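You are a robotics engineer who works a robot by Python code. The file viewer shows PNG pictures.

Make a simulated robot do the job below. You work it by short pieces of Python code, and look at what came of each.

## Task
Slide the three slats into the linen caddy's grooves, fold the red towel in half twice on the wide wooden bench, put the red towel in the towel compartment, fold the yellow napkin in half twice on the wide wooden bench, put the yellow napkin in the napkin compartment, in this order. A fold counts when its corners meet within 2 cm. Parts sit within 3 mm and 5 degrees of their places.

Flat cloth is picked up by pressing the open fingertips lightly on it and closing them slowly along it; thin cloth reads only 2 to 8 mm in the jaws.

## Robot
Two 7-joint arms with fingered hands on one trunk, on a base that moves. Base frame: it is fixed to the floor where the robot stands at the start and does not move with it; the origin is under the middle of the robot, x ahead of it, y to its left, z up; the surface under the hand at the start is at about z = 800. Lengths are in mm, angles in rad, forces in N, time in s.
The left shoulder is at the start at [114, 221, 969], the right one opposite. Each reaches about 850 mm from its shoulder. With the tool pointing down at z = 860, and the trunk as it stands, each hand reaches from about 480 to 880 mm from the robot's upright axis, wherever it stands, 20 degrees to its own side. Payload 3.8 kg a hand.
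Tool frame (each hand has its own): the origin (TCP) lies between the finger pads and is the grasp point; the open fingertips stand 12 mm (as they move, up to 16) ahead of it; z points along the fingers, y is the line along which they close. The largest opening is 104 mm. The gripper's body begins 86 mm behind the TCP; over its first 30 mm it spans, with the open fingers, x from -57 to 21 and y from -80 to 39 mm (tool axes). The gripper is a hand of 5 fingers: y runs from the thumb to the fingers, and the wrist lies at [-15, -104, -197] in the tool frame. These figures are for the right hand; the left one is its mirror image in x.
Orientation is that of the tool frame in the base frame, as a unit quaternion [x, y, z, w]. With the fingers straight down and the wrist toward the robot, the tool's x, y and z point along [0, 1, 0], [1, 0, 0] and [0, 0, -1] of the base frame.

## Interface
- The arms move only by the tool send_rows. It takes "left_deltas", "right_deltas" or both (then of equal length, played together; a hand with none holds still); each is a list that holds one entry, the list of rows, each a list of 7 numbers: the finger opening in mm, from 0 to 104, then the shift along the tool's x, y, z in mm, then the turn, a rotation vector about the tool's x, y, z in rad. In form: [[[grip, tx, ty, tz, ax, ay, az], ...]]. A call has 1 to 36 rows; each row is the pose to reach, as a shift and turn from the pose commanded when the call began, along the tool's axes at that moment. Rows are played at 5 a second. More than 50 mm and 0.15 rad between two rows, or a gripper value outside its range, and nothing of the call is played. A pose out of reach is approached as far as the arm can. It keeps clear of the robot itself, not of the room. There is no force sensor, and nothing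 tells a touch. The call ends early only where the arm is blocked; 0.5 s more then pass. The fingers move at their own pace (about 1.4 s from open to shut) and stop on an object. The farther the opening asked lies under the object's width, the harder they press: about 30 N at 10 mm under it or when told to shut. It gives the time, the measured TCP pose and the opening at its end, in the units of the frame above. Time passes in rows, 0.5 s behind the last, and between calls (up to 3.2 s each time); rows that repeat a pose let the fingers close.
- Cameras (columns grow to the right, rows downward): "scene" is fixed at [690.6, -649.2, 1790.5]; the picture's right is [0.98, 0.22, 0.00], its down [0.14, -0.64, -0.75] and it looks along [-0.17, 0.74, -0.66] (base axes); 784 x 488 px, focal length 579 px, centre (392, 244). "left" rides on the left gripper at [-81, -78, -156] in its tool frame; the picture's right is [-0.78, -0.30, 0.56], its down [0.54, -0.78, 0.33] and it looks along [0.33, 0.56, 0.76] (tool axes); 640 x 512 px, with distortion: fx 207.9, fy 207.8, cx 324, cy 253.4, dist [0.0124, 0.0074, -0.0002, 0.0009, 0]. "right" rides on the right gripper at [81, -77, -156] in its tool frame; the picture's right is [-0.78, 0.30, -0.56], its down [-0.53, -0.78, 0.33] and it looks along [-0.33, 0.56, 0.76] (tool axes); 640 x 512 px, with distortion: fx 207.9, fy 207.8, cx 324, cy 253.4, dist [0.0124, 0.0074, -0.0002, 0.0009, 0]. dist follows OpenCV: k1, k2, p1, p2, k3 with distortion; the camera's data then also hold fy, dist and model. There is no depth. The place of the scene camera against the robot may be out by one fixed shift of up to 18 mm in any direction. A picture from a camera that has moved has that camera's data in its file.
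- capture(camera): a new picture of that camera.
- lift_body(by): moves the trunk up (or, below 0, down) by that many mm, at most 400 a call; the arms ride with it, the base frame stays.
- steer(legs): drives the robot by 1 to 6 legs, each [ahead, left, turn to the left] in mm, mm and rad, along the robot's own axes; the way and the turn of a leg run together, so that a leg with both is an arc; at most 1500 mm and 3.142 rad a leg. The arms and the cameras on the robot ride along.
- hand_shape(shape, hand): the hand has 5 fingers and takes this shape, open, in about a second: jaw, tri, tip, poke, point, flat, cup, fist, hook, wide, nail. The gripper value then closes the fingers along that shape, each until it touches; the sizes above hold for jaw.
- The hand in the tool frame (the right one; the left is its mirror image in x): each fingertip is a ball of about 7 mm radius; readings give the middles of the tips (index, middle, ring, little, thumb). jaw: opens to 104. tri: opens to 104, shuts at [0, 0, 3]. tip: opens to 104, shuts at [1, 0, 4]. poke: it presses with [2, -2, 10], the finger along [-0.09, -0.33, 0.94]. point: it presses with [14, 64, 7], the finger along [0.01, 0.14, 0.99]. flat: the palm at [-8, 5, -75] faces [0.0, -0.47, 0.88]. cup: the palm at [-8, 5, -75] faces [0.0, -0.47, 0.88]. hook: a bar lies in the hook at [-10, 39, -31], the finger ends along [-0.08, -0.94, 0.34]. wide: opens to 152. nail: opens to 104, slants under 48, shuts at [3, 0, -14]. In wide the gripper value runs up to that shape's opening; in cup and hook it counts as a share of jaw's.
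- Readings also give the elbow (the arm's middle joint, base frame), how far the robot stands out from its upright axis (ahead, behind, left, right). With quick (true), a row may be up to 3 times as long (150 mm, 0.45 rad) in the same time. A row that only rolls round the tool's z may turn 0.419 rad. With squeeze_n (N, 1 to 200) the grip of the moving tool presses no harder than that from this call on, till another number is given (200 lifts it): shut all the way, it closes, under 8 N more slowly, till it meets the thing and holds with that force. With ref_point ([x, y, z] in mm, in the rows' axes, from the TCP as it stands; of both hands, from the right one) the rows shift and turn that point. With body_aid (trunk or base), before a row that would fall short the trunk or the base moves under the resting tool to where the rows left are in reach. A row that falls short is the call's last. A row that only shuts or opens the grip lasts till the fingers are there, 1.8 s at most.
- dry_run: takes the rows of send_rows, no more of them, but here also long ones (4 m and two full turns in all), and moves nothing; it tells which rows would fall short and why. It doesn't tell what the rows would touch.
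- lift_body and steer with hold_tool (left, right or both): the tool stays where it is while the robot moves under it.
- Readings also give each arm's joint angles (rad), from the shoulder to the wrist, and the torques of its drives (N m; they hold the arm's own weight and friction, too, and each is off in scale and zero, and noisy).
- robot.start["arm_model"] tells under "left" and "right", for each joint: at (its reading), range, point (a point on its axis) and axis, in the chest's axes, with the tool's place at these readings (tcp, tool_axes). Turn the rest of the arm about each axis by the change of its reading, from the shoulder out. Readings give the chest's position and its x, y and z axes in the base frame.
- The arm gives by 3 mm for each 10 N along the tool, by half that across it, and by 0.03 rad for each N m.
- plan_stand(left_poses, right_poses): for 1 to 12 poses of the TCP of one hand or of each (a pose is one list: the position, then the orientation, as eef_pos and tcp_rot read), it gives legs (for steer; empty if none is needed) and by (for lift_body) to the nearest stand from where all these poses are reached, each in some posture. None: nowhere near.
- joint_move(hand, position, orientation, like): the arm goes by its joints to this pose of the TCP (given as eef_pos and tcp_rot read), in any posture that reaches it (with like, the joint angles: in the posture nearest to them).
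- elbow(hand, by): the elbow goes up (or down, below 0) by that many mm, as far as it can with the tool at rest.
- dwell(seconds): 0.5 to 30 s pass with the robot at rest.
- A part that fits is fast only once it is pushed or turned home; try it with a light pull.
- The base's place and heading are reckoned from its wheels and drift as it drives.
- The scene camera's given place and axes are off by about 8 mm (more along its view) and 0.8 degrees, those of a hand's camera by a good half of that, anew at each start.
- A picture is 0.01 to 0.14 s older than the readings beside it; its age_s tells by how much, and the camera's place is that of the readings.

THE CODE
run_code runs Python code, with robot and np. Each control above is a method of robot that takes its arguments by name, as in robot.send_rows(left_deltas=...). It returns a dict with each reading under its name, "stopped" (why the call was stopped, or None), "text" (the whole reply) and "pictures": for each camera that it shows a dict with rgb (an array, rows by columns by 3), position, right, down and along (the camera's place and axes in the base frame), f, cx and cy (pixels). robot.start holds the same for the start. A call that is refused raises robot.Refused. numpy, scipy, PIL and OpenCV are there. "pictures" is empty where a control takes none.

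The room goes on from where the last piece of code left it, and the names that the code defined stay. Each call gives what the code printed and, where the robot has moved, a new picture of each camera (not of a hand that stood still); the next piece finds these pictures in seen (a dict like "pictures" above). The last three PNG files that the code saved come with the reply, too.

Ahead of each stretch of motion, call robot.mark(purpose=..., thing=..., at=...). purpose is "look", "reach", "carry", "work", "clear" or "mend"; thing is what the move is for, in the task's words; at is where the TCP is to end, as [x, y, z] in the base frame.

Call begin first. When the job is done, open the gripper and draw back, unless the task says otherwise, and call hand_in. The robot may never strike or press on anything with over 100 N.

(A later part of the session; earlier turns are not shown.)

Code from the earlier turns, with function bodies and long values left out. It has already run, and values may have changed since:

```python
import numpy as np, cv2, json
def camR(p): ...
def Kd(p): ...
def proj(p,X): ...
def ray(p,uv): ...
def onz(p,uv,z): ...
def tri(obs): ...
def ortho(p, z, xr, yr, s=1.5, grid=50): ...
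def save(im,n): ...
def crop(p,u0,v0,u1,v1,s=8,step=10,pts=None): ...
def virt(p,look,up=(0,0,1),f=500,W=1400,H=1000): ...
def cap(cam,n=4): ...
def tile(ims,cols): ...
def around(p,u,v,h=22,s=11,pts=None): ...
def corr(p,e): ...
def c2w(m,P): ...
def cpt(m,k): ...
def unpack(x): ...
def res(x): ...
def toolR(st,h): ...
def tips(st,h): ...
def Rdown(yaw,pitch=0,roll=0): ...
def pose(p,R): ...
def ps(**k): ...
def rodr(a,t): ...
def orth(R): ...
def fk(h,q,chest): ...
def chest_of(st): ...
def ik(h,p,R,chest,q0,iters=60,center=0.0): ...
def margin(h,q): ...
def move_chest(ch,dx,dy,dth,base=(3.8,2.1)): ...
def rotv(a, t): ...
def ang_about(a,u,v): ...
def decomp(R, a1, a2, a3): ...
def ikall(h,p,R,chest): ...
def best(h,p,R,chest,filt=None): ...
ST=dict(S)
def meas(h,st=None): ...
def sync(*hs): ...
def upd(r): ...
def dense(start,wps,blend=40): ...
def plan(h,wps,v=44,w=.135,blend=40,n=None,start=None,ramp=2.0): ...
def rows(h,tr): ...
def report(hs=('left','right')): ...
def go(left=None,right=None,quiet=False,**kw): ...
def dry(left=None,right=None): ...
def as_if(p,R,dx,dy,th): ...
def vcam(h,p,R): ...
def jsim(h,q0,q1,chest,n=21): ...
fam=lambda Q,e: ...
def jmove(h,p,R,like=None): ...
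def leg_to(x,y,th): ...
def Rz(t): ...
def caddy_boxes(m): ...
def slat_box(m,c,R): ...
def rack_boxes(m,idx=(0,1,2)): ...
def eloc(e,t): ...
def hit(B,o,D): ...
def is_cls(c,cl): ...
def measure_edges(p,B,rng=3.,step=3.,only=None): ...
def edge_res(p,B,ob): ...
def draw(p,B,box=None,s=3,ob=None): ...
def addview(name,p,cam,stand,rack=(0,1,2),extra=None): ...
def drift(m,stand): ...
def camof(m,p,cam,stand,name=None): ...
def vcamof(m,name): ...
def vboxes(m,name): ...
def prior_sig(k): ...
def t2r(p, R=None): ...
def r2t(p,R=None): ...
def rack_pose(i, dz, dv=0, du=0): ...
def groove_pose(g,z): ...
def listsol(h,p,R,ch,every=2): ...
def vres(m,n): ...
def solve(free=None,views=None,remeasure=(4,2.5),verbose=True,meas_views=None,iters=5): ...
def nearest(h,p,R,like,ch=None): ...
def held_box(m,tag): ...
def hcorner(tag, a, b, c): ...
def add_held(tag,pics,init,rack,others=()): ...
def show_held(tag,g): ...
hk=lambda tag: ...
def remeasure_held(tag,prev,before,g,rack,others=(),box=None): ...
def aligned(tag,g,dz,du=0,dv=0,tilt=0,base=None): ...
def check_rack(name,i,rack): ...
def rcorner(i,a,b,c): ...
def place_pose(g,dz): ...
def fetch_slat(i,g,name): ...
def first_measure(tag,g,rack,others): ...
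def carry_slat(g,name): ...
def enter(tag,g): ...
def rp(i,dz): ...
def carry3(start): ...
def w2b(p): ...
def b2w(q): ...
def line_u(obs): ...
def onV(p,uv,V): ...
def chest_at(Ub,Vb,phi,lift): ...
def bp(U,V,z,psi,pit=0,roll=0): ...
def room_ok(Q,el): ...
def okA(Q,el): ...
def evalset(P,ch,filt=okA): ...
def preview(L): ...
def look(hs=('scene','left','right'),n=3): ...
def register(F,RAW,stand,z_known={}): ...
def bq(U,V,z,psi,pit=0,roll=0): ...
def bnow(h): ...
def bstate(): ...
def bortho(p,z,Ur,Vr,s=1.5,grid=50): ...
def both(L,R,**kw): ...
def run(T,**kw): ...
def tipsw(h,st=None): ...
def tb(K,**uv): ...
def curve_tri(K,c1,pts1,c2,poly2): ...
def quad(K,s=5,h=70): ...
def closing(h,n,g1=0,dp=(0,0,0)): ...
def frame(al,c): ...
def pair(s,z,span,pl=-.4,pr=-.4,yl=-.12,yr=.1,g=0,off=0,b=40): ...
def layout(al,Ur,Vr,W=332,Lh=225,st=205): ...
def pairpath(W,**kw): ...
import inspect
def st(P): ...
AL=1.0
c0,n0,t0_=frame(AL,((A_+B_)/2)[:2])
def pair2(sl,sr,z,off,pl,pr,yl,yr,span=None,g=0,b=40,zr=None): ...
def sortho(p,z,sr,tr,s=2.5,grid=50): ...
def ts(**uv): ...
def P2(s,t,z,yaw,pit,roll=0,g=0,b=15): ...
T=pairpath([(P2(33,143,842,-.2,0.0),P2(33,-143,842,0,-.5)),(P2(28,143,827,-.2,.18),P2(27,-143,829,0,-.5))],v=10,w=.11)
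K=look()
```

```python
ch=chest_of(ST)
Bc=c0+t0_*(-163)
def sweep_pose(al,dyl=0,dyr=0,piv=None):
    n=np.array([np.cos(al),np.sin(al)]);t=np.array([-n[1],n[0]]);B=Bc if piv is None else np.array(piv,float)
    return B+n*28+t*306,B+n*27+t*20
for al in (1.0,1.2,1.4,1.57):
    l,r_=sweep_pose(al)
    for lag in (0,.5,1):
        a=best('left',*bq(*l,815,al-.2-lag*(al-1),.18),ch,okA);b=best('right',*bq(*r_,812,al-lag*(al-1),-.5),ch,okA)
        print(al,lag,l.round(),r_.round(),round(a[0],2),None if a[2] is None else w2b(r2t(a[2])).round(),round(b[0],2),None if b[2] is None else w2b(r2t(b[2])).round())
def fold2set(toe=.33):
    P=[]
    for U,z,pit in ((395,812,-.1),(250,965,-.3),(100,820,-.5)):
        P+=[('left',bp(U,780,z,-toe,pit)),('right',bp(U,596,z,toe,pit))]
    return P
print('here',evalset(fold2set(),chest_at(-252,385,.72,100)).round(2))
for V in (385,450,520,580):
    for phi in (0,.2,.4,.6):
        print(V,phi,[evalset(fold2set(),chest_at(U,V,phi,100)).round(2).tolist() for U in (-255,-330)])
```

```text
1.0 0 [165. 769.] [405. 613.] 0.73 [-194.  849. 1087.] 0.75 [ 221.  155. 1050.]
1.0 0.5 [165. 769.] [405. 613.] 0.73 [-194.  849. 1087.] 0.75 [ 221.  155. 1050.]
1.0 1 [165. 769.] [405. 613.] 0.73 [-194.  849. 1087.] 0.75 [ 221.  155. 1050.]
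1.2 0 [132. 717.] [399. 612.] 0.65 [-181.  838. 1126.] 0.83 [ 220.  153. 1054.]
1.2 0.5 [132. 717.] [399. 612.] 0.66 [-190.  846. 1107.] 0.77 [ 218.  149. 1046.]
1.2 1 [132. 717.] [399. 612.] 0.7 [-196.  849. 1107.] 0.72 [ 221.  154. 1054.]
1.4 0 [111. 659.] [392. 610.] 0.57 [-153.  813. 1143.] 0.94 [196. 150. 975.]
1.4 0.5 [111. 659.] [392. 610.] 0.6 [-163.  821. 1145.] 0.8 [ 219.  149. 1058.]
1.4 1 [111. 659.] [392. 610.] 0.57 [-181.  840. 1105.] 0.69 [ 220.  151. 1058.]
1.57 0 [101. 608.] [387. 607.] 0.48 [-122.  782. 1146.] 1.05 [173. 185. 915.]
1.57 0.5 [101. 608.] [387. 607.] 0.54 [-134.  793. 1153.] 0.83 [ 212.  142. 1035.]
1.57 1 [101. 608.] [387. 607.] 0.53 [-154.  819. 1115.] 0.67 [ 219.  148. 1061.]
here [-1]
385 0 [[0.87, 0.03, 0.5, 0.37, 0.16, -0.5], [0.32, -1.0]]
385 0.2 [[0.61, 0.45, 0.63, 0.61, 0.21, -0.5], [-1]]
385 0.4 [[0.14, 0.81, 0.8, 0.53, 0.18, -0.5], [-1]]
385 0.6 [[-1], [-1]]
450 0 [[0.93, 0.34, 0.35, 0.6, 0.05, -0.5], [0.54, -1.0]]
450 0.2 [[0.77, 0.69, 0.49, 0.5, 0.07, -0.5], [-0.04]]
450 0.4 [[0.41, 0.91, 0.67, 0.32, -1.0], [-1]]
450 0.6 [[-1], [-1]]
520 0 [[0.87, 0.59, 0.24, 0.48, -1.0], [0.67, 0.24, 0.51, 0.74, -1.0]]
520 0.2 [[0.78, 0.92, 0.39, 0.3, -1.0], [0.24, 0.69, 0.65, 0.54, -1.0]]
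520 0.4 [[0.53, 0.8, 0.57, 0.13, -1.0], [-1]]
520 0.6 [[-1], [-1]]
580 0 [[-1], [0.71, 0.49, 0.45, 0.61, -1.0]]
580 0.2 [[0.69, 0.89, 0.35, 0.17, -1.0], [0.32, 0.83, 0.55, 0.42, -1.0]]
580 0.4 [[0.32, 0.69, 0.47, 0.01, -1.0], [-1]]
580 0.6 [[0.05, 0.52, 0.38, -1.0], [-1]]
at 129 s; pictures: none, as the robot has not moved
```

```python
import time,itertools
def fold2set(al=1.57,tl=.3,tr=.3,p0=-.15,p1=-.3,B=None):
    n=np.array([np.cos(al),np.sin(al)]);t=np.array([-n[1],n[0]]);B=Bc if B is None else np.array(B,float);psi=al-np.pi/2;P=[]
    for d,z,pit in ((315,820,p1),(12,812,p0),(165,965,(p0+p1)/2)):
        P+=[('left',bp(*(B+t*d+n*200),z,psi-tl,pit)),('right',bp(*(B+t*d+n*18),z,psi+tr,pit))]
    return P
t_=time.time();res=[]
for al in (1.57,1.45):
  for tl,tr in ((.3,.3),(.1,.5),(0,.6)):
    for p1 in (-.35,):
      P=fold2set(al,tl,tr,-.2,p1)
      for U,V,phi,lift in itertools.product((-255,-300,-345),(400,460,520,580),(-.1,.1,.3,.5),(0,100,200)):
        e=evalset(P,chest_at(U,V,phi,lift))
        if len(e)==6 and e.min()>0.1: res.append((round(e.min(),2),al,tl,tr,p1,U,V,phi,lift,e.round(2).tolist()))
print(time.time()-t_)
for r_ in sorted(res,reverse=True)[:30]:print(r_)
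```

```text
4.498400688171387
at 129 s; pictures: none, as the robot has not moved
```

```python
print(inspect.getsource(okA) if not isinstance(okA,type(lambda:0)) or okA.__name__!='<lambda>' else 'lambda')
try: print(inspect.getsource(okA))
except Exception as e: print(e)
# margin map for single poses, robot at origin facing +U
for lift in (0,100,200):
  ch=chest_at(0,0,0,lift)
  for psi,pit in ((-.3,-.35),(0,-.35),(-.3,0),(0,0),(-.3,-.6)):
    print('lift',lift,'psi',psi,'pit',pit)
    for V in (90,200):
        print('   V',V,[round(float(best('left',*bp(U,V,818,psi,pit),ch,okA)[0]),2) for U in range(300,860,50)])
```

```text
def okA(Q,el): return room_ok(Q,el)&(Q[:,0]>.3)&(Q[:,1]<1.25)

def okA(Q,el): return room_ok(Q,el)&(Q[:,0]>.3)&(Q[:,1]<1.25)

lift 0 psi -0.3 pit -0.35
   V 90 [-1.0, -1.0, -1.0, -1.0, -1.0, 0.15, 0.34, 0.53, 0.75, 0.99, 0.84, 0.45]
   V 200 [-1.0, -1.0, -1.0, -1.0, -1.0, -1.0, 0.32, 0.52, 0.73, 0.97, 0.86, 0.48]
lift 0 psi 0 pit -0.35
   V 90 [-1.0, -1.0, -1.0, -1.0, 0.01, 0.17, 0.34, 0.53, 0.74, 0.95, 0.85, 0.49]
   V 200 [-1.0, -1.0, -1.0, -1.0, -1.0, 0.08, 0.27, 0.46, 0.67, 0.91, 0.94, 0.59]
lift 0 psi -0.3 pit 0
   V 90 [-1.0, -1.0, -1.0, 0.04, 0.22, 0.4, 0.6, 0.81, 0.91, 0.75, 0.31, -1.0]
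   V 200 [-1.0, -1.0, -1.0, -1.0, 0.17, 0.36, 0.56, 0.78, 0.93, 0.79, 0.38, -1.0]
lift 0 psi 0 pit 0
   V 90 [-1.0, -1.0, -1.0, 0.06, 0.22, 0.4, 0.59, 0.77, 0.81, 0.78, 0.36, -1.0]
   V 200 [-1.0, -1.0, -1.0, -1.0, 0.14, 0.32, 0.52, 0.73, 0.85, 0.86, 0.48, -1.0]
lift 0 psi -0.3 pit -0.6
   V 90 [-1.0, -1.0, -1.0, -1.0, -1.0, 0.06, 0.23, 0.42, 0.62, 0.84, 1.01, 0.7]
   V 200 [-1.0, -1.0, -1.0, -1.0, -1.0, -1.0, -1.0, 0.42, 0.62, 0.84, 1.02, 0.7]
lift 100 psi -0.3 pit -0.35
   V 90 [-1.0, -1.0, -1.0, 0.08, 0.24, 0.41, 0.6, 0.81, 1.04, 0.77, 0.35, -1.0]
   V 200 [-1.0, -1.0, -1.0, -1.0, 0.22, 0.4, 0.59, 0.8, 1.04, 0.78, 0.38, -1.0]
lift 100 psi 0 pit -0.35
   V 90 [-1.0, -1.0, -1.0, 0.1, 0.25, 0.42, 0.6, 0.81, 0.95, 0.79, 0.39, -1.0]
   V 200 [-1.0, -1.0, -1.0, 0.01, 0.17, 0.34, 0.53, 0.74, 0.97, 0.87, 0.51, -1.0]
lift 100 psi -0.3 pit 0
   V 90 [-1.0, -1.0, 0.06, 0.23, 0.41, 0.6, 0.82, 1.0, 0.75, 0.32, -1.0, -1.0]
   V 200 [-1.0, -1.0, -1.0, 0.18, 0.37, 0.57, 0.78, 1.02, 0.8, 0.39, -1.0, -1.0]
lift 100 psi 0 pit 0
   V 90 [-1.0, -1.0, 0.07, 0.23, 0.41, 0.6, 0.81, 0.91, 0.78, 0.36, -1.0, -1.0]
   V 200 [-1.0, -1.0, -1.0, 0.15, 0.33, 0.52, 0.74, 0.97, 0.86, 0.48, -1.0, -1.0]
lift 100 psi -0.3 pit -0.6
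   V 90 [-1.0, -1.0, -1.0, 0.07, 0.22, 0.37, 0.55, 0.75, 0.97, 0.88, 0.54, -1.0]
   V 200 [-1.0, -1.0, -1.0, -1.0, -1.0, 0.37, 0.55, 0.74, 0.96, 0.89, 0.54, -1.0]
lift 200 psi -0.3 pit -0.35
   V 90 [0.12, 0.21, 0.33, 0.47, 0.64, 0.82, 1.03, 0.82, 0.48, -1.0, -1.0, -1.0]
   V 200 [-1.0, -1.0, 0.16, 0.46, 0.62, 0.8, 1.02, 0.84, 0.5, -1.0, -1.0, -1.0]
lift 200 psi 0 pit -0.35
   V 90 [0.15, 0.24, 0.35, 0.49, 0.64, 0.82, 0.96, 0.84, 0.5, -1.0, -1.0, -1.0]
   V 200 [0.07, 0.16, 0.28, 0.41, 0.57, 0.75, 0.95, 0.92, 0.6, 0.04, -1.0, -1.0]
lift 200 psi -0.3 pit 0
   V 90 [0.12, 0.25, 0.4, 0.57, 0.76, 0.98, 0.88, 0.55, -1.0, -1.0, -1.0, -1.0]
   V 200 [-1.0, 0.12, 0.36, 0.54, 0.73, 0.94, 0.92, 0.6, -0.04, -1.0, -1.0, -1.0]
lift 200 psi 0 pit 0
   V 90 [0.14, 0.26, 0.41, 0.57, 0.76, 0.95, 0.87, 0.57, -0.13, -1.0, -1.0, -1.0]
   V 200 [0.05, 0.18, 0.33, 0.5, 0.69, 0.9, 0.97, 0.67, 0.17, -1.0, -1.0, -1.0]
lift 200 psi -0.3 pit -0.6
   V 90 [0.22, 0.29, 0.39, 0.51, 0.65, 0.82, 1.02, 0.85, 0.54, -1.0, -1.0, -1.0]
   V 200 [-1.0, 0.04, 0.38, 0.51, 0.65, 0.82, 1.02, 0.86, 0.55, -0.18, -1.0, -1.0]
at 129 s; pictures: none, as the robot has not moved
```

```python
res=[]
for al in (1.57,1.45,1.33):
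  for tl,tr in ((.3,.3),(.1,.5),(0,.6)):
    for p0,p1 in ((-.2,-.35),(-.35,-.2),(-.35,-.35)):
      P=fold2set(al,tl,tr,p0,p1)
      for U,V,phi,lift in itertools.product((-300,-340,-380,-420),(385,460,520,580,640),(-.1,.1,.3,.5),(50,100,150)):
        e=evalset(P,chest_at(U,V,phi,lift))
        if len(e)==6 and e.min()>0.05: res.append((float(round(e.min(),2)),al,tl,tr,p0,p1,U,V,phi,lift,e.round(2).tolist()))
print(len(res))
for al in (1.57,1.45,1.33):
    for r_ in sorted([x for x in res if x[1]==al],reverse=True)[:12]:print(r_)
```

```text
125
(0.29, 1.57, 0.1, 0.5, -0.35, -0.2, -340, 460, 0.3, 100, [0.31, 0.29, 0.3, 0.82, 0.64, 0.61])
(0.27, 1.57, 0, 0.6, -0.35, -0.2, -340, 460, 0.3, 100, [0.29, 0.27, 0.36, 0.8, 0.62, 0.61])
(0.25, 1.57, 0.3, 0.3, -0.35, -0.2, -420, 580, 0.1, 50, [0.25, 0.27, 0.32, 0.54, 0.5, 0.81])
(0.25, 1.57, 0, 0.6, -0.35, -0.2, -380, 460, 0.3, 50, [0.29, 0.25, 0.3, 0.79, 0.61, 0.7])
(0.24, 1.57, 0.1, 0.5, -0.35, -0.2, -420, 520, 0.1, 50, [0.24, 0.39, 0.4, 0.28, 0.57, 0.9])
(0.23, 1.57, 0.3, 0.3, -0.35, -0.2, -420, 520, 0.1, 50, [0.29, 0.41, 0.23, 0.33, 0.61, 0.84])
(0.23, 1.57, 0.3, 0.3, -0.35, -0.35, -420, 520, 0.1, 50, [0.23, 0.34, 0.23, 0.33, 0.64, 0.87])
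(0.22, 1.57, 0.1, 0.5, -0.35, -0.2, -380, 460, 0.3, 50, [0.32, 0.26, 0.22, 0.81, 0.64, 0.69])
(0.22, 1.57, 0.1, 0.5, -0.35, -0.2, -420, 580, 0.1, 50, [0.22, 0.27, 0.44, 0.47, 0.46, 0.83])
(0.21, 1.57, 0, 0.6, -0.35, -0.2, -420, 580, 0.1, 50, [0.21, 0.28, 0.46, 0.4, 0.43, 0.85])
(0.2, 1.57, 0, 0.6, -0.35, -0.2, -420, 640, 0.1, 50, [0.24, 0.2, 0.41, 0.49, 0.37, 0.79])
(0.2, 1.57, 0, 0.6, -0.35, -0.2, -420, 520, 0.1, 50, [0.22, 0.39, 0.44, 0.2, 0.53, 0.92])
(0.36, 1.45, 0.1, 0.5, -0.35, -0.2, -340, 460, 0.1, 100, [0.36, 0.59, 0.42, 0.45, 0.65, 0.67])
(0.36, 1.45, 0.1, 0.5, -0.35, -0.2, -380, 460, 0.1, 50, [0.36, 0.58, 0.37, 0.42, 0.66, 0.66])
(0.32, 1.45, 0, 0.6, -0.35, -0.2, -300, 385, 0.1, 100, [0.34, 0.37, 0.63, 0.32, 0.73, 0.48])
(0.32, 1.45, 0, 0.6, -0.35, -0.2, -340, 460, 0.1, 100, [0.32, 0.57, 0.5, 0.45, 0.65, 0.71])
(0.32, 1.45, 0, 0.6, -0.35, -0.2, -380, 460, 0.1, 50, [0.32, 0.56, 0.45, 0.42, 0.65, 0.69])
(0.31, 1.45, 0, 0.6, -0.35, -0.2, -340, 385, 0.1, 50, [0.36, 0.39, 0.6, 0.31, 0.71, 0.47])
(0.28, 1.45, 0.1, 0.5, -0.35, -0.2, -300, 385, 0.1, 100, [0.31, 0.33, 0.55, 0.28, 0.78, 0.44])
(0.28, 1.45, 0.1, 0.5, -0.35, -0.2, -340, 385, 0.1, 50, [0.41, 0.34, 0.52, 0.28, 0.7, 0.43])
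(0.23, 1.45, 0, 0.6, -0.35, -0.2, -380, 520, 0.1, 50, [0.23, 0.38, 0.54, 0.63, 0.52, 0.82])
(0.21, 1.45, 0, 0.6, -0.35, -0.2, -300, 385, 0.3, 100, [0.49, 0.54, 0.21, 0.7, 0.91, 0.76])
(0.18, 1.45, 0, 0.6, -0.35, -0.2, -380, 640, 0.1, 100, [0.31, 0.25, 0.18, 0.6, 0.52, 0.68])
(0.18, 1.45, 0, 0.6, -0.35, -0.2, -380, 580, 0.1, 50, [0.18, 0.23, 0.58, 0.77, 0.41, 0.7])
(0.41, 1.33, 0.1, 0.5, -0.35, -0.2, -340, 460, 0.1, 50, [0.45, 0.41, 0.42, 0.52, 0.64, 0.57])
(0.41, 1.33, 0, 0.6, -0.35, -0.2, -300, 460, 0.1, 100, [0.41, 0.45, 0.56, 0.56, 0.63, 0.62])
(0.41, 1.33, 0, 0.6, -0.35, -0.2, -340, 460, 0.1, 50, [0.41, 0.46, 0.52, 0.56, 0.64, 0.61])
(0.39, 1.33, 0.1, 0.5, -0.35, -0.2, -300, 460, 0.1, 100, [0.39, 0.39, 0.47, 0.52, 0.61, 0.57])
(0.28, 1.33, 0, 0.6, -0.35, -0.2, -340, 520, 0.1, 100, [0.42, 0.55, 0.28, 0.66, 0.65, 0.8])
(0.23, 1.33, 0, 0.6, -0.35, -0.35, -340, 385, 0.1, 50, [0.56, 0.23, 0.27, 0.25, 0.85, 0.37])
(0.22, 1.33, 0, 0.6, -0.35, -0.2, -300, 385, 0.3, 50, [0.6, 0.4, 0.22, 0.73, 0.78, 0.64])
(0.22, 1.33, 0, 0.6, -0.35, -0.35, -300, 385, 0.1, 100, [0.5, 0.22, 0.32, 0.25, 0.9, 0.38])
(0.21, 1.33, 0, 0.6, -0.35, -0.2, -340, 385, 0.1, 50, [0.6, 0.21, 0.27, 0.25, 0.82, 0.35])
(0.2, 1.33, 0.1, 0.5, -0.35, -0.2, -380, 640, -0.1, 100, [0.31, 0.52, 0.33, 0.2, 0.5, 0.79])
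(0.2, 1.33, 0, 0.6, -0.35, -0.2, -300, 385, 0.1, 100, [0.44, 0.2, 0.32, 0.25, 0.9, 0.36])
(0.19, 1.33, 0.1, 0.5, -0.35, -0.2, -340, 520, -0.1, 100, [0.33, 0.41, 0.6, 0.19, 0.63, 0.47])
at 129 s; pictures: none, as the robot has not moved
```

```python
def sw(al,zl,zr,pl=.15,pr=-.35,sl=28,sr=27,gl=0,gr=0,b=4):
    n=np.array([np.cos(al),np.sin(al)]);t=np.array([-n[1],n[0]])
    return (*bq(*(Bc+n*sl+t*306),zl,al-.2,pl),gl,b),(*bq(*(Bc+n*sr+t*20),zr,al,pr),gr,b)
robot.mark(purpose='work',thing='red towel',at=[float(x) for x in sw(1.4,813,809)[0][0]])
T1=pairpath([sw(1.0,812.5,809)],v=6,w=.06,ramp=1)
go(**T1,quiet=True)
T=pairpath([sw(1.0+a,812.5,809) for a in (.04,.08,.13)],v=10,ramp=1.5);print(len(T1['left']),len(T['left']));run(T)
K=look()
AL=1.13;c0,n0,t0_=frame(AL,Bc+163*np.array([-np.sin(AL),np.cos(AL)]))
save(crop(K['scene'],360,80,560,240,6,20),'s.png')
save(tile([sortho(K[c],803,(-60,260),(-220,220),2) for c in ('left','right')],2),'o.png')
save(tile([crop(K['left'],260,220,420,360,5,20),crop(K['right'],220,220,380,360,5,20)],2),'t.png')
```

```text
5 6
left pos [398.8 779.7 816.4] err [ 2.4 -0.2  3.9] rot err [0.004, -0.008, -0.0] grip 2.5 q [1.548, 0.435, -1.506, 1.754, 0.855, -1.55, 1.529] elbow [44.2, 854.1, 1032.0]
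right pos [664.7 683.4 811.3] err [-0.5  1.2  2.3] rot err [0.005, -0.002, -0.006] grip 0.9 q [1.759, 1.121, -1.925, 1.679, 0.93, -0.251, 0.667] elbow [536.5, 231.3, 1078.8]
chest [62.4, 411.4, 1101.6] bow 0.207 base [44.3, 386.9, 0.819] t 132.4
at 132 s; pictures: scene, right, left, s.png, o.png, t.png
```

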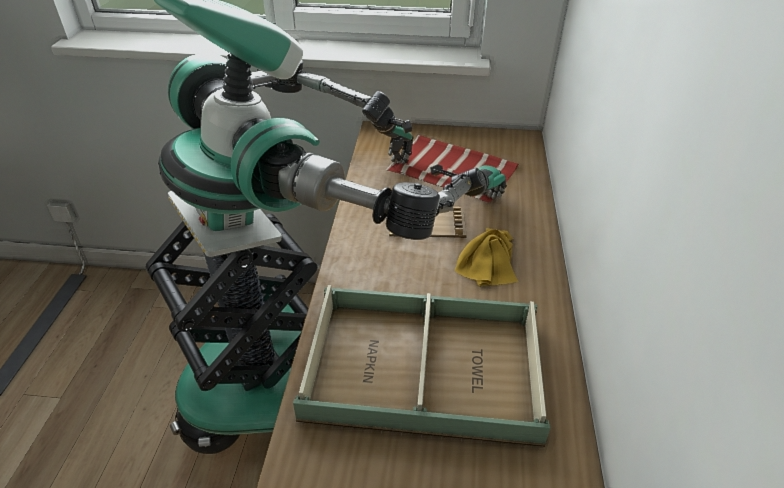

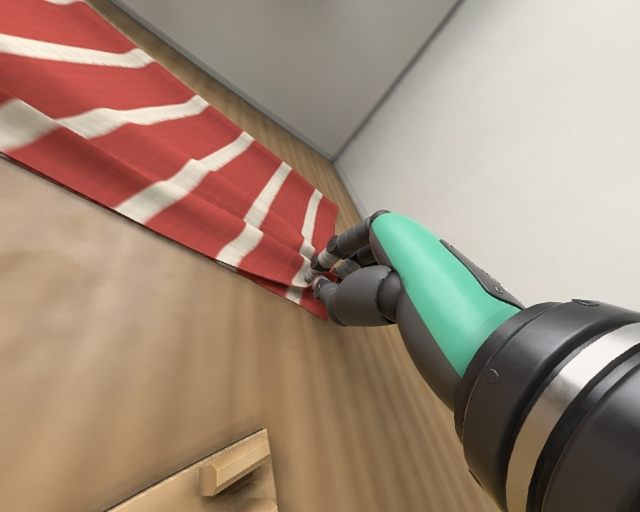

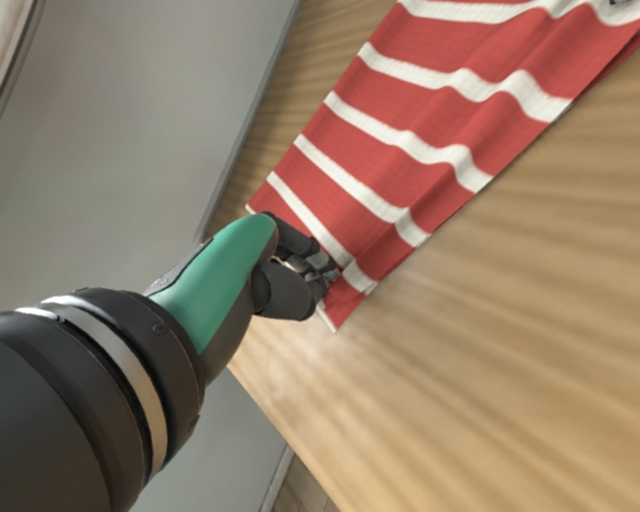

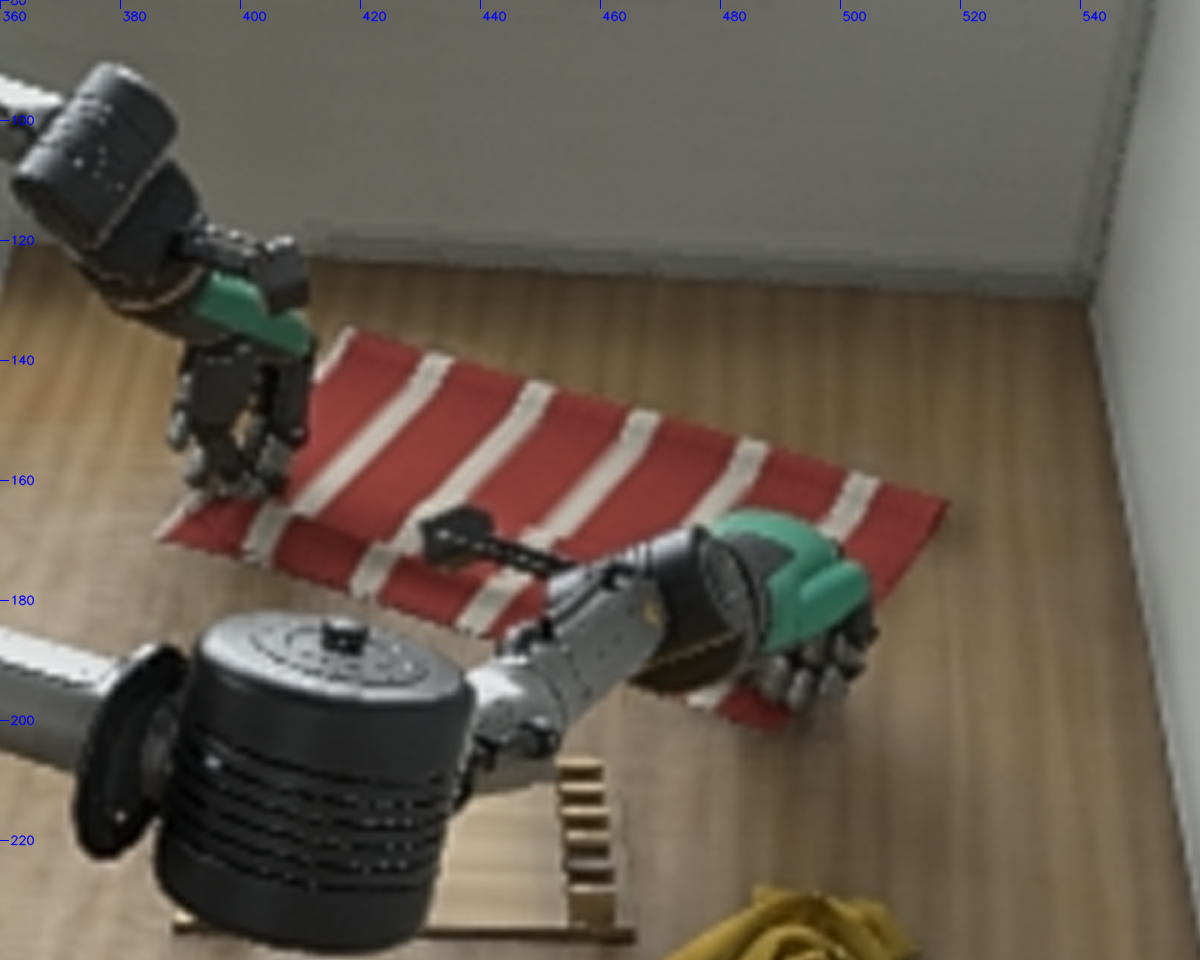

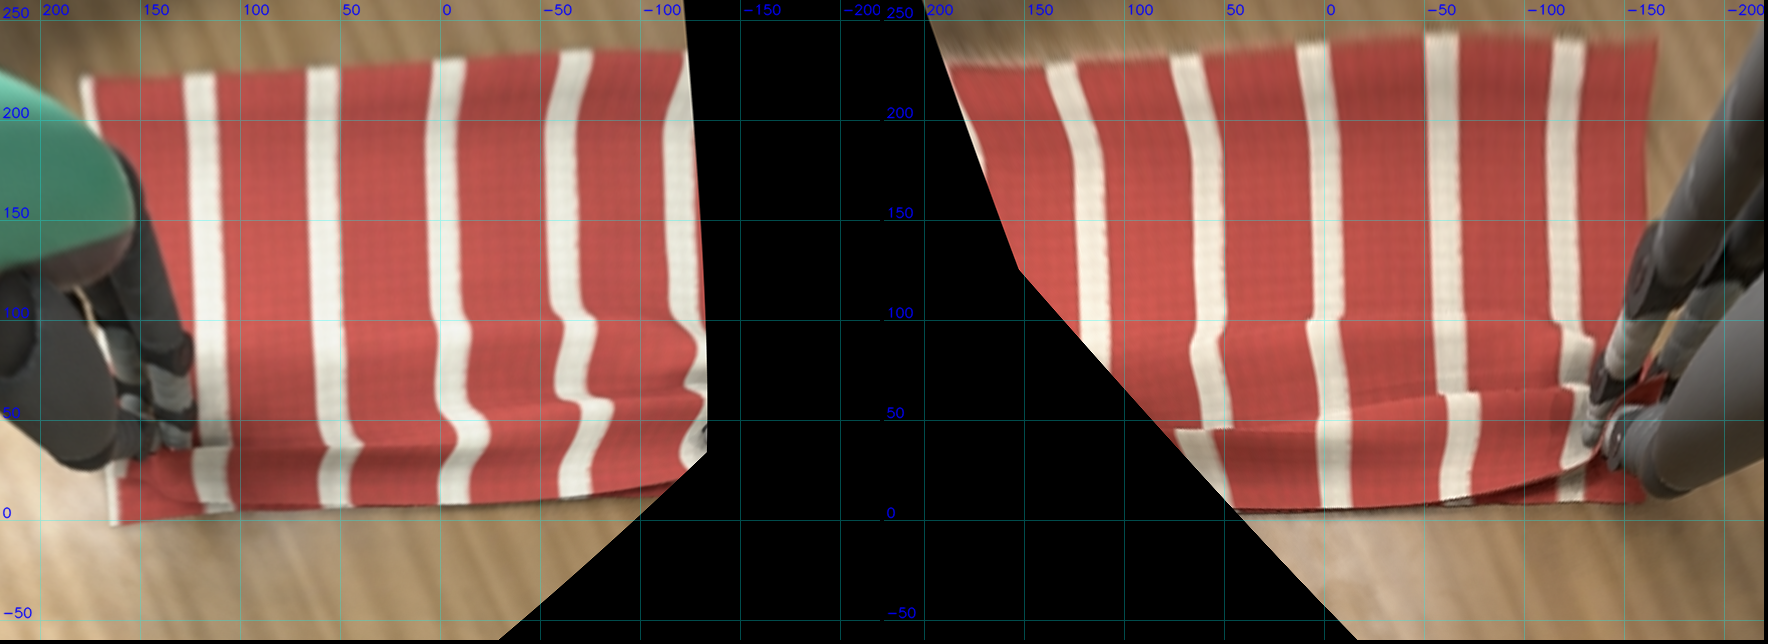

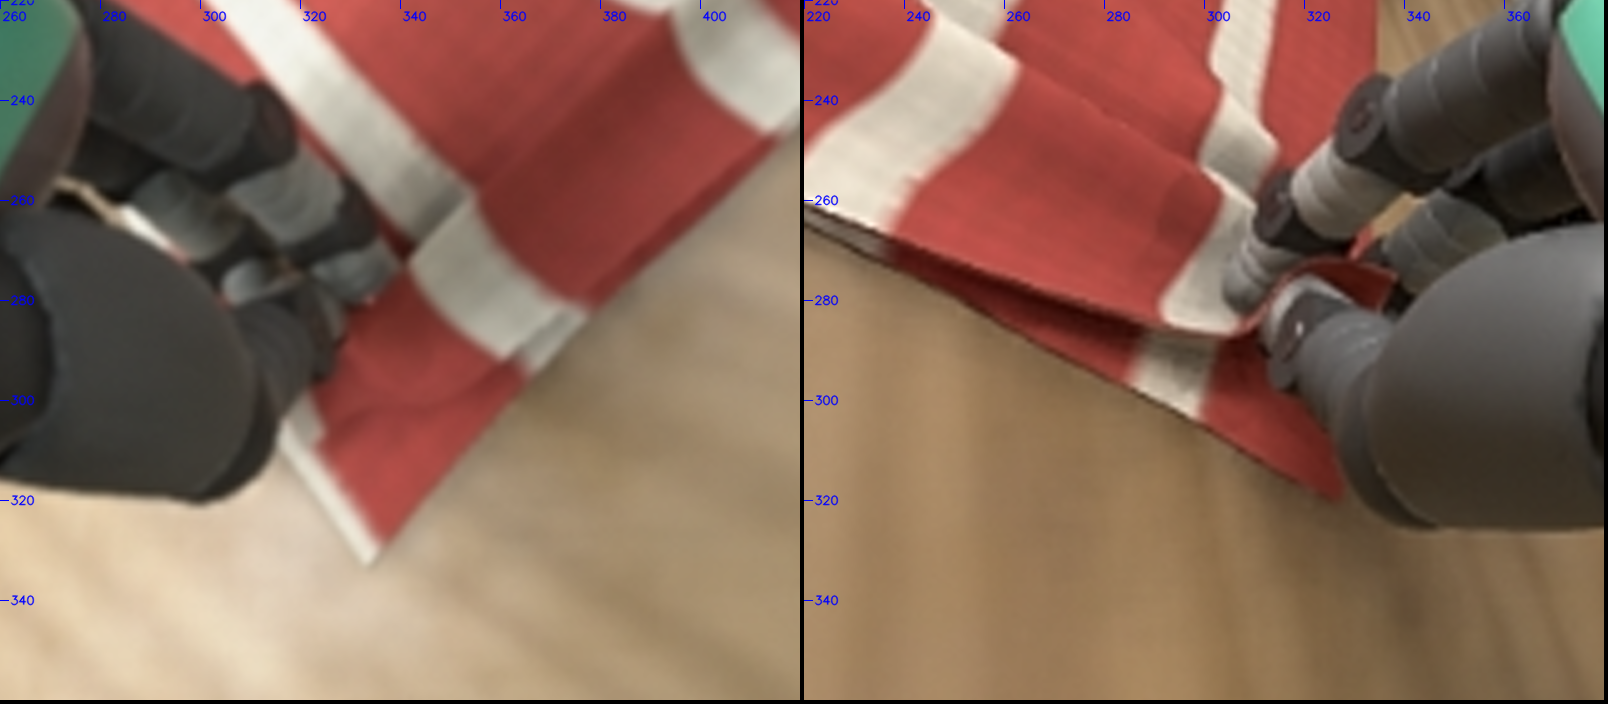

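```python
T=pairpath([sw(a,814,809.5,sr=27-s_,sl=28-s_/2) for a,s_ in ((1.2,2),(1.27,4),(1.34,6),(1.4,7))],v=13,ramp=1.5);print(len(T['left']));run(T)
K=look()
AL=1.4;c0,n0,t0_=frame(AL,Bc+163*np.array([-np.sin(AL),np.cos(AL)]))
save(crop(K['scene'],340,80,540,240,6,20),'s.png')
save(tile([sortho(K[c],803,(-60,260),(-220,220),2) for c in ('left','right')],2),'o.png')
save(tile([crop(K['left'],260,220,420,360,5,20),crop(K['right'],220,220,380,360,5,20)],2),'t.png')
for h in ('left','right'):print(h,st(w2b(r2t(meas(h)[0]))),st(w2b(tipsw(h))).tolist())
```

```text
9
left pos [373.3 694.9 815.9] err [ 1.7 -2.6  1.9] rot err [0.008, -0.007, 0.004] grip 2.2 q [1.501, 0.288, -1.506, 1.878, 0.846, -1.854, 1.977] elbow [81.3, 832.1, 1010.7]
right pos [655.9 674.1 810.6] err [-0.6  2.6  1.1] rot err [0.002, 0.006, -0.003] grip 0.9 q [1.634, 1.148, -1.752, 1.574, 2.157, -0.339, -0.749] elbow [535.8, 217.7, 1063.6]
chest [62.4, 411.5, 1097.7] bow 0.209 base [44.3, 386.9, 0.819] t 134.6
left [ 22.1 141.1 815.9] [[26.2, 131.0, 810.8], [35.9, 149.8, 809.1], [31.3, 168.3, 815.0], [38.0, 182.1, 826.9], [29.6, 142.5, 817.7]]
right [  22.6 -142.2  810.6] [[34.9, -133.1, 810.5], [29.1, -154.2, 810.3], [24.9, -169.7, 811.7], [23.9, -184.6, 823.5], [26.7, -141.2, 814.4]]
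at 135 s; pictures: scene, right, left, s.png, o.png, t.png
```

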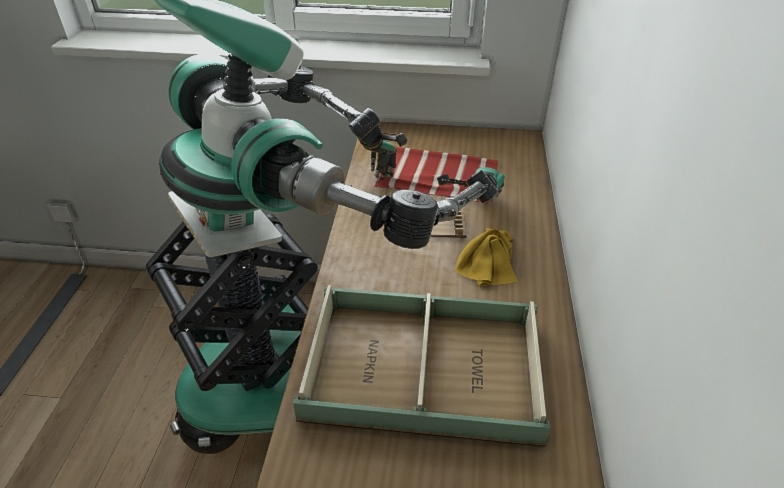

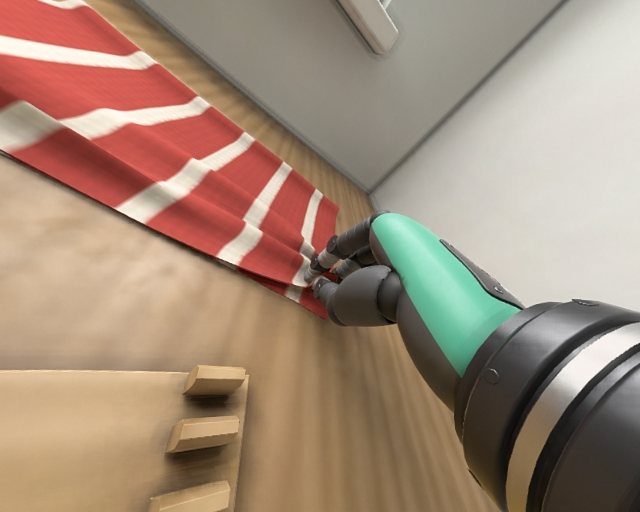

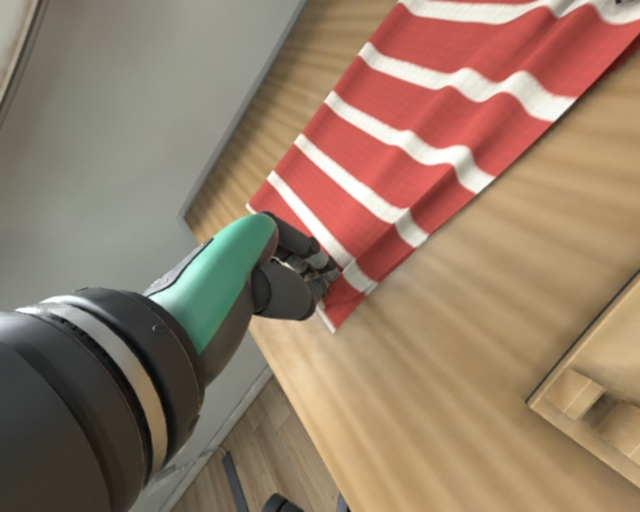

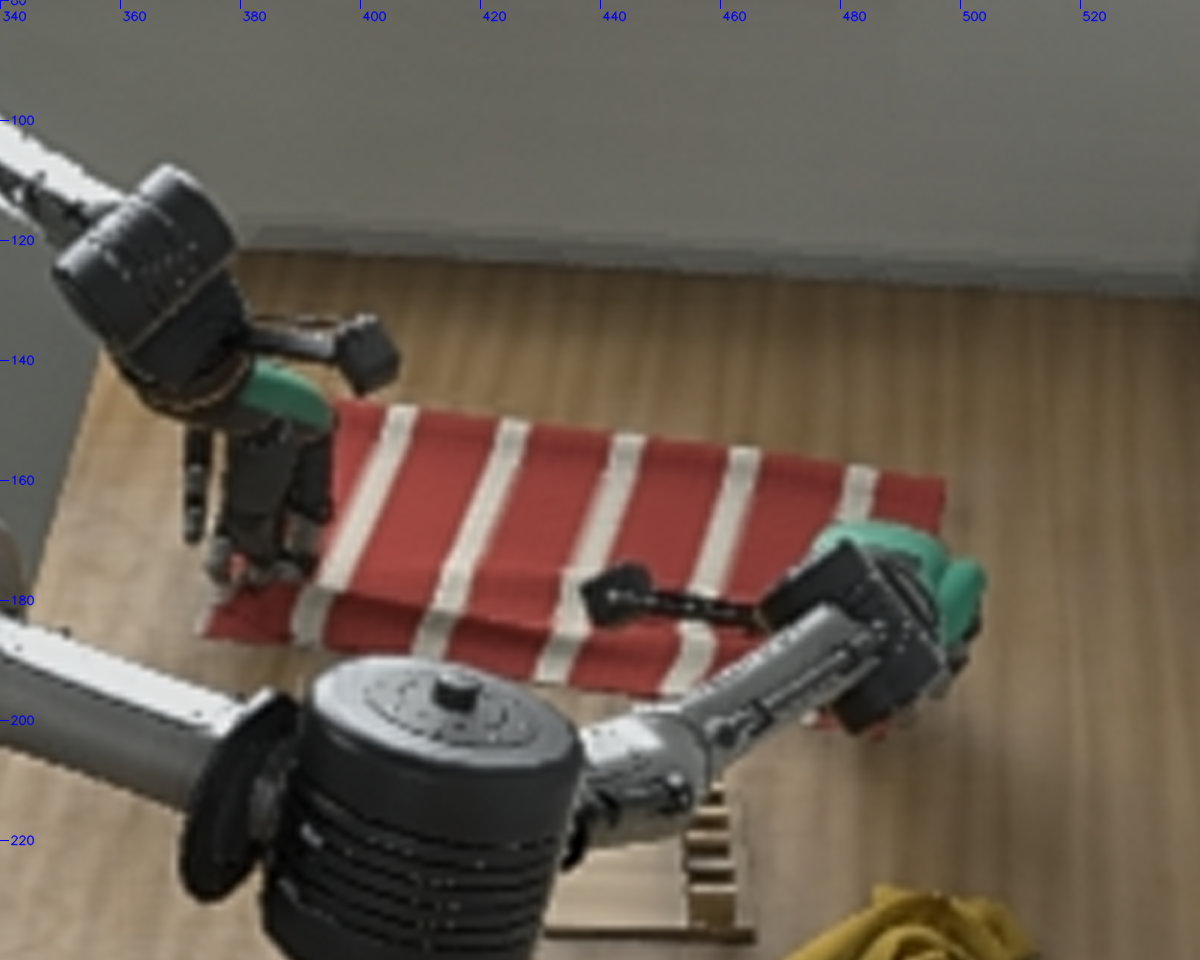

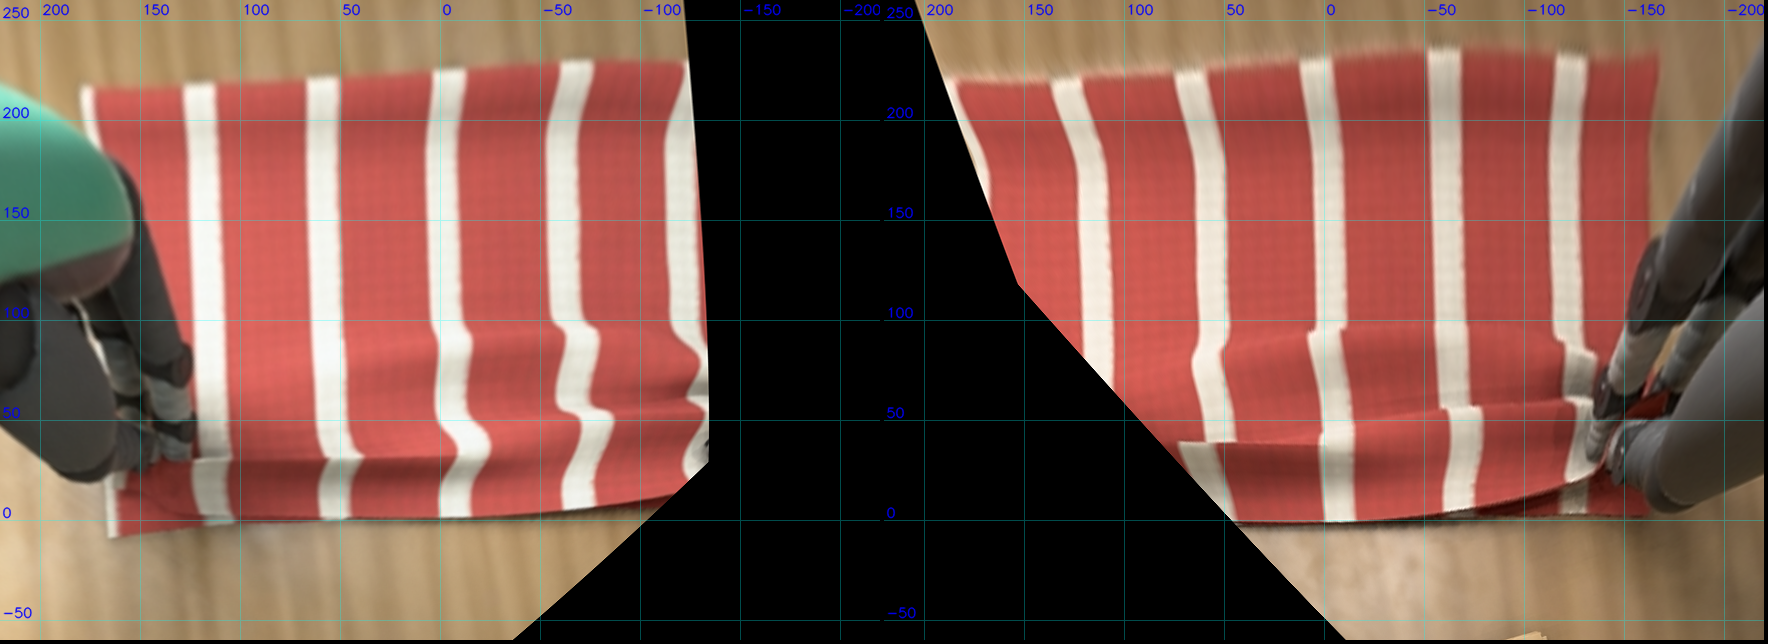

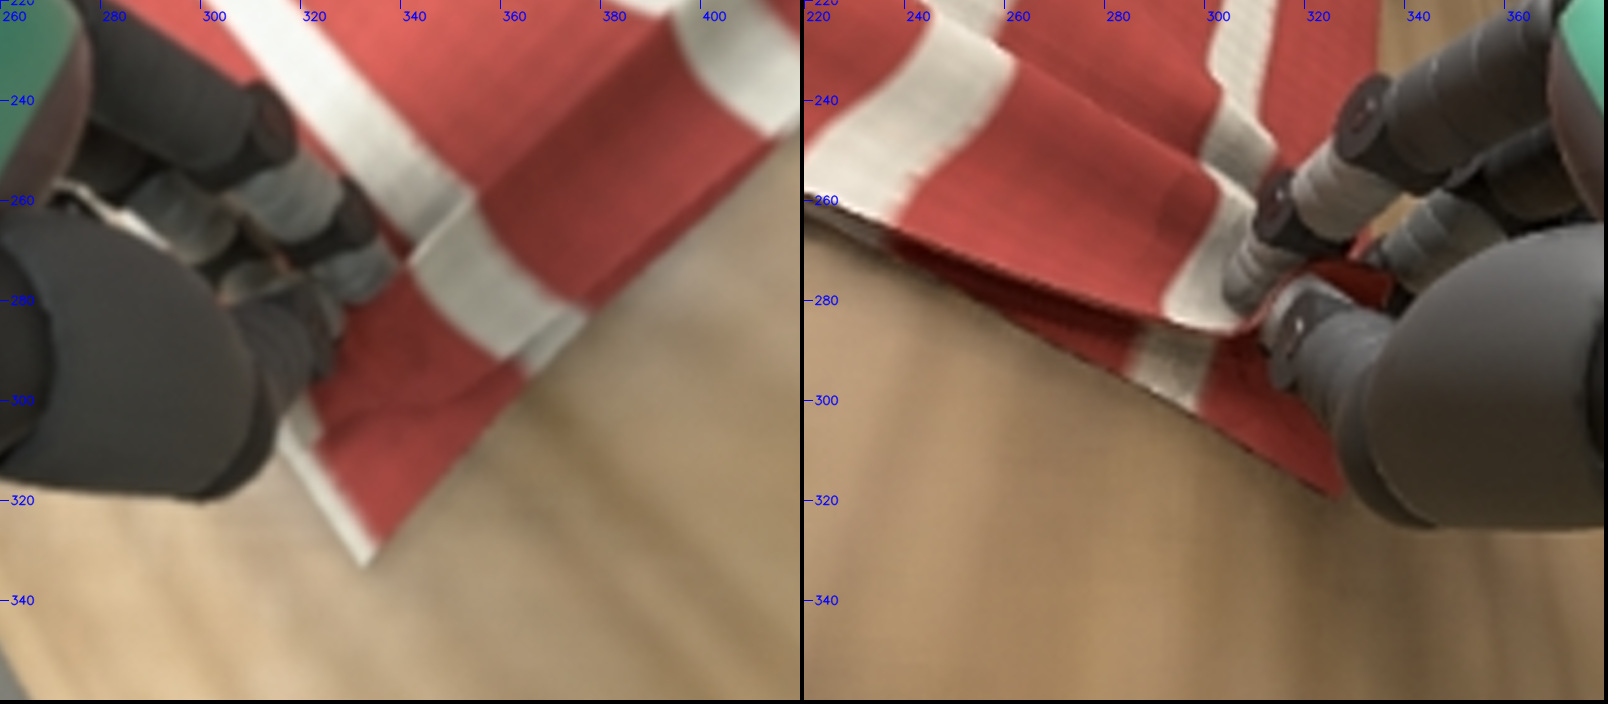

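```python
robot.mark(purpose='clear',thing='red towel',at=[float(x) for x in P2(10,143,885,-.3,0)[0]])
L=plan('left',[P2(19,143,819,-.2,.15,g=16),P2(12,143,823,-.2,.15,g=34)],n=5,ramp=0.01)
R_=plan('right',[P2(17,-143,815,0,-.35,g=16),P2(12,-143,820,0,-.35,g=38)],n=5,ramp=0.01)
L+=plan('left',[P2(10,143,885,-.35,0.05,g=44)],n=5,start=L[-1]);R_+=plan('right',[P2(6,-143,835,0,-.35,g=44),P2(6,-143,885,-.15,-.3,g=44)],n=5,start=R_[-1])
run(dict(left=L,right=R_))
K=look()
save(crop(K['scene'],340,80,540,240,6,20),'s.png')
save(tile([sortho(K[c],803,(-60,260),(-220,220),2) for c in ('left','right')],2),'o.png')
```

```text
left pos [371.  681.2 886.4] err [ 0.5 -1.8  1.4] rot err [-0.003, 0.0, 0.006] grip 43.2 q [1.822, 0.276, -1.609, 1.986, 1.059, -1.792, 1.995] elbow [88.2, 837.1, 1101.8]
right pos [655.8 658.4 884.2] err [ 0.4  0.9 -0.8] rot err [0.003, -0.0, -0.004] grip 43.6 q [2.018, 1.236, -1.986, 1.77, 1.634, -0.419, -0.03] elbow [528.6, 196.3, 1106.3]
chest [63.7, 414.5, 1098.8] bow 0.21 base [44.3, 386.9, 0.819] t 137.1
at 137 s; pictures: scene, right, left, s.png, o.png
```

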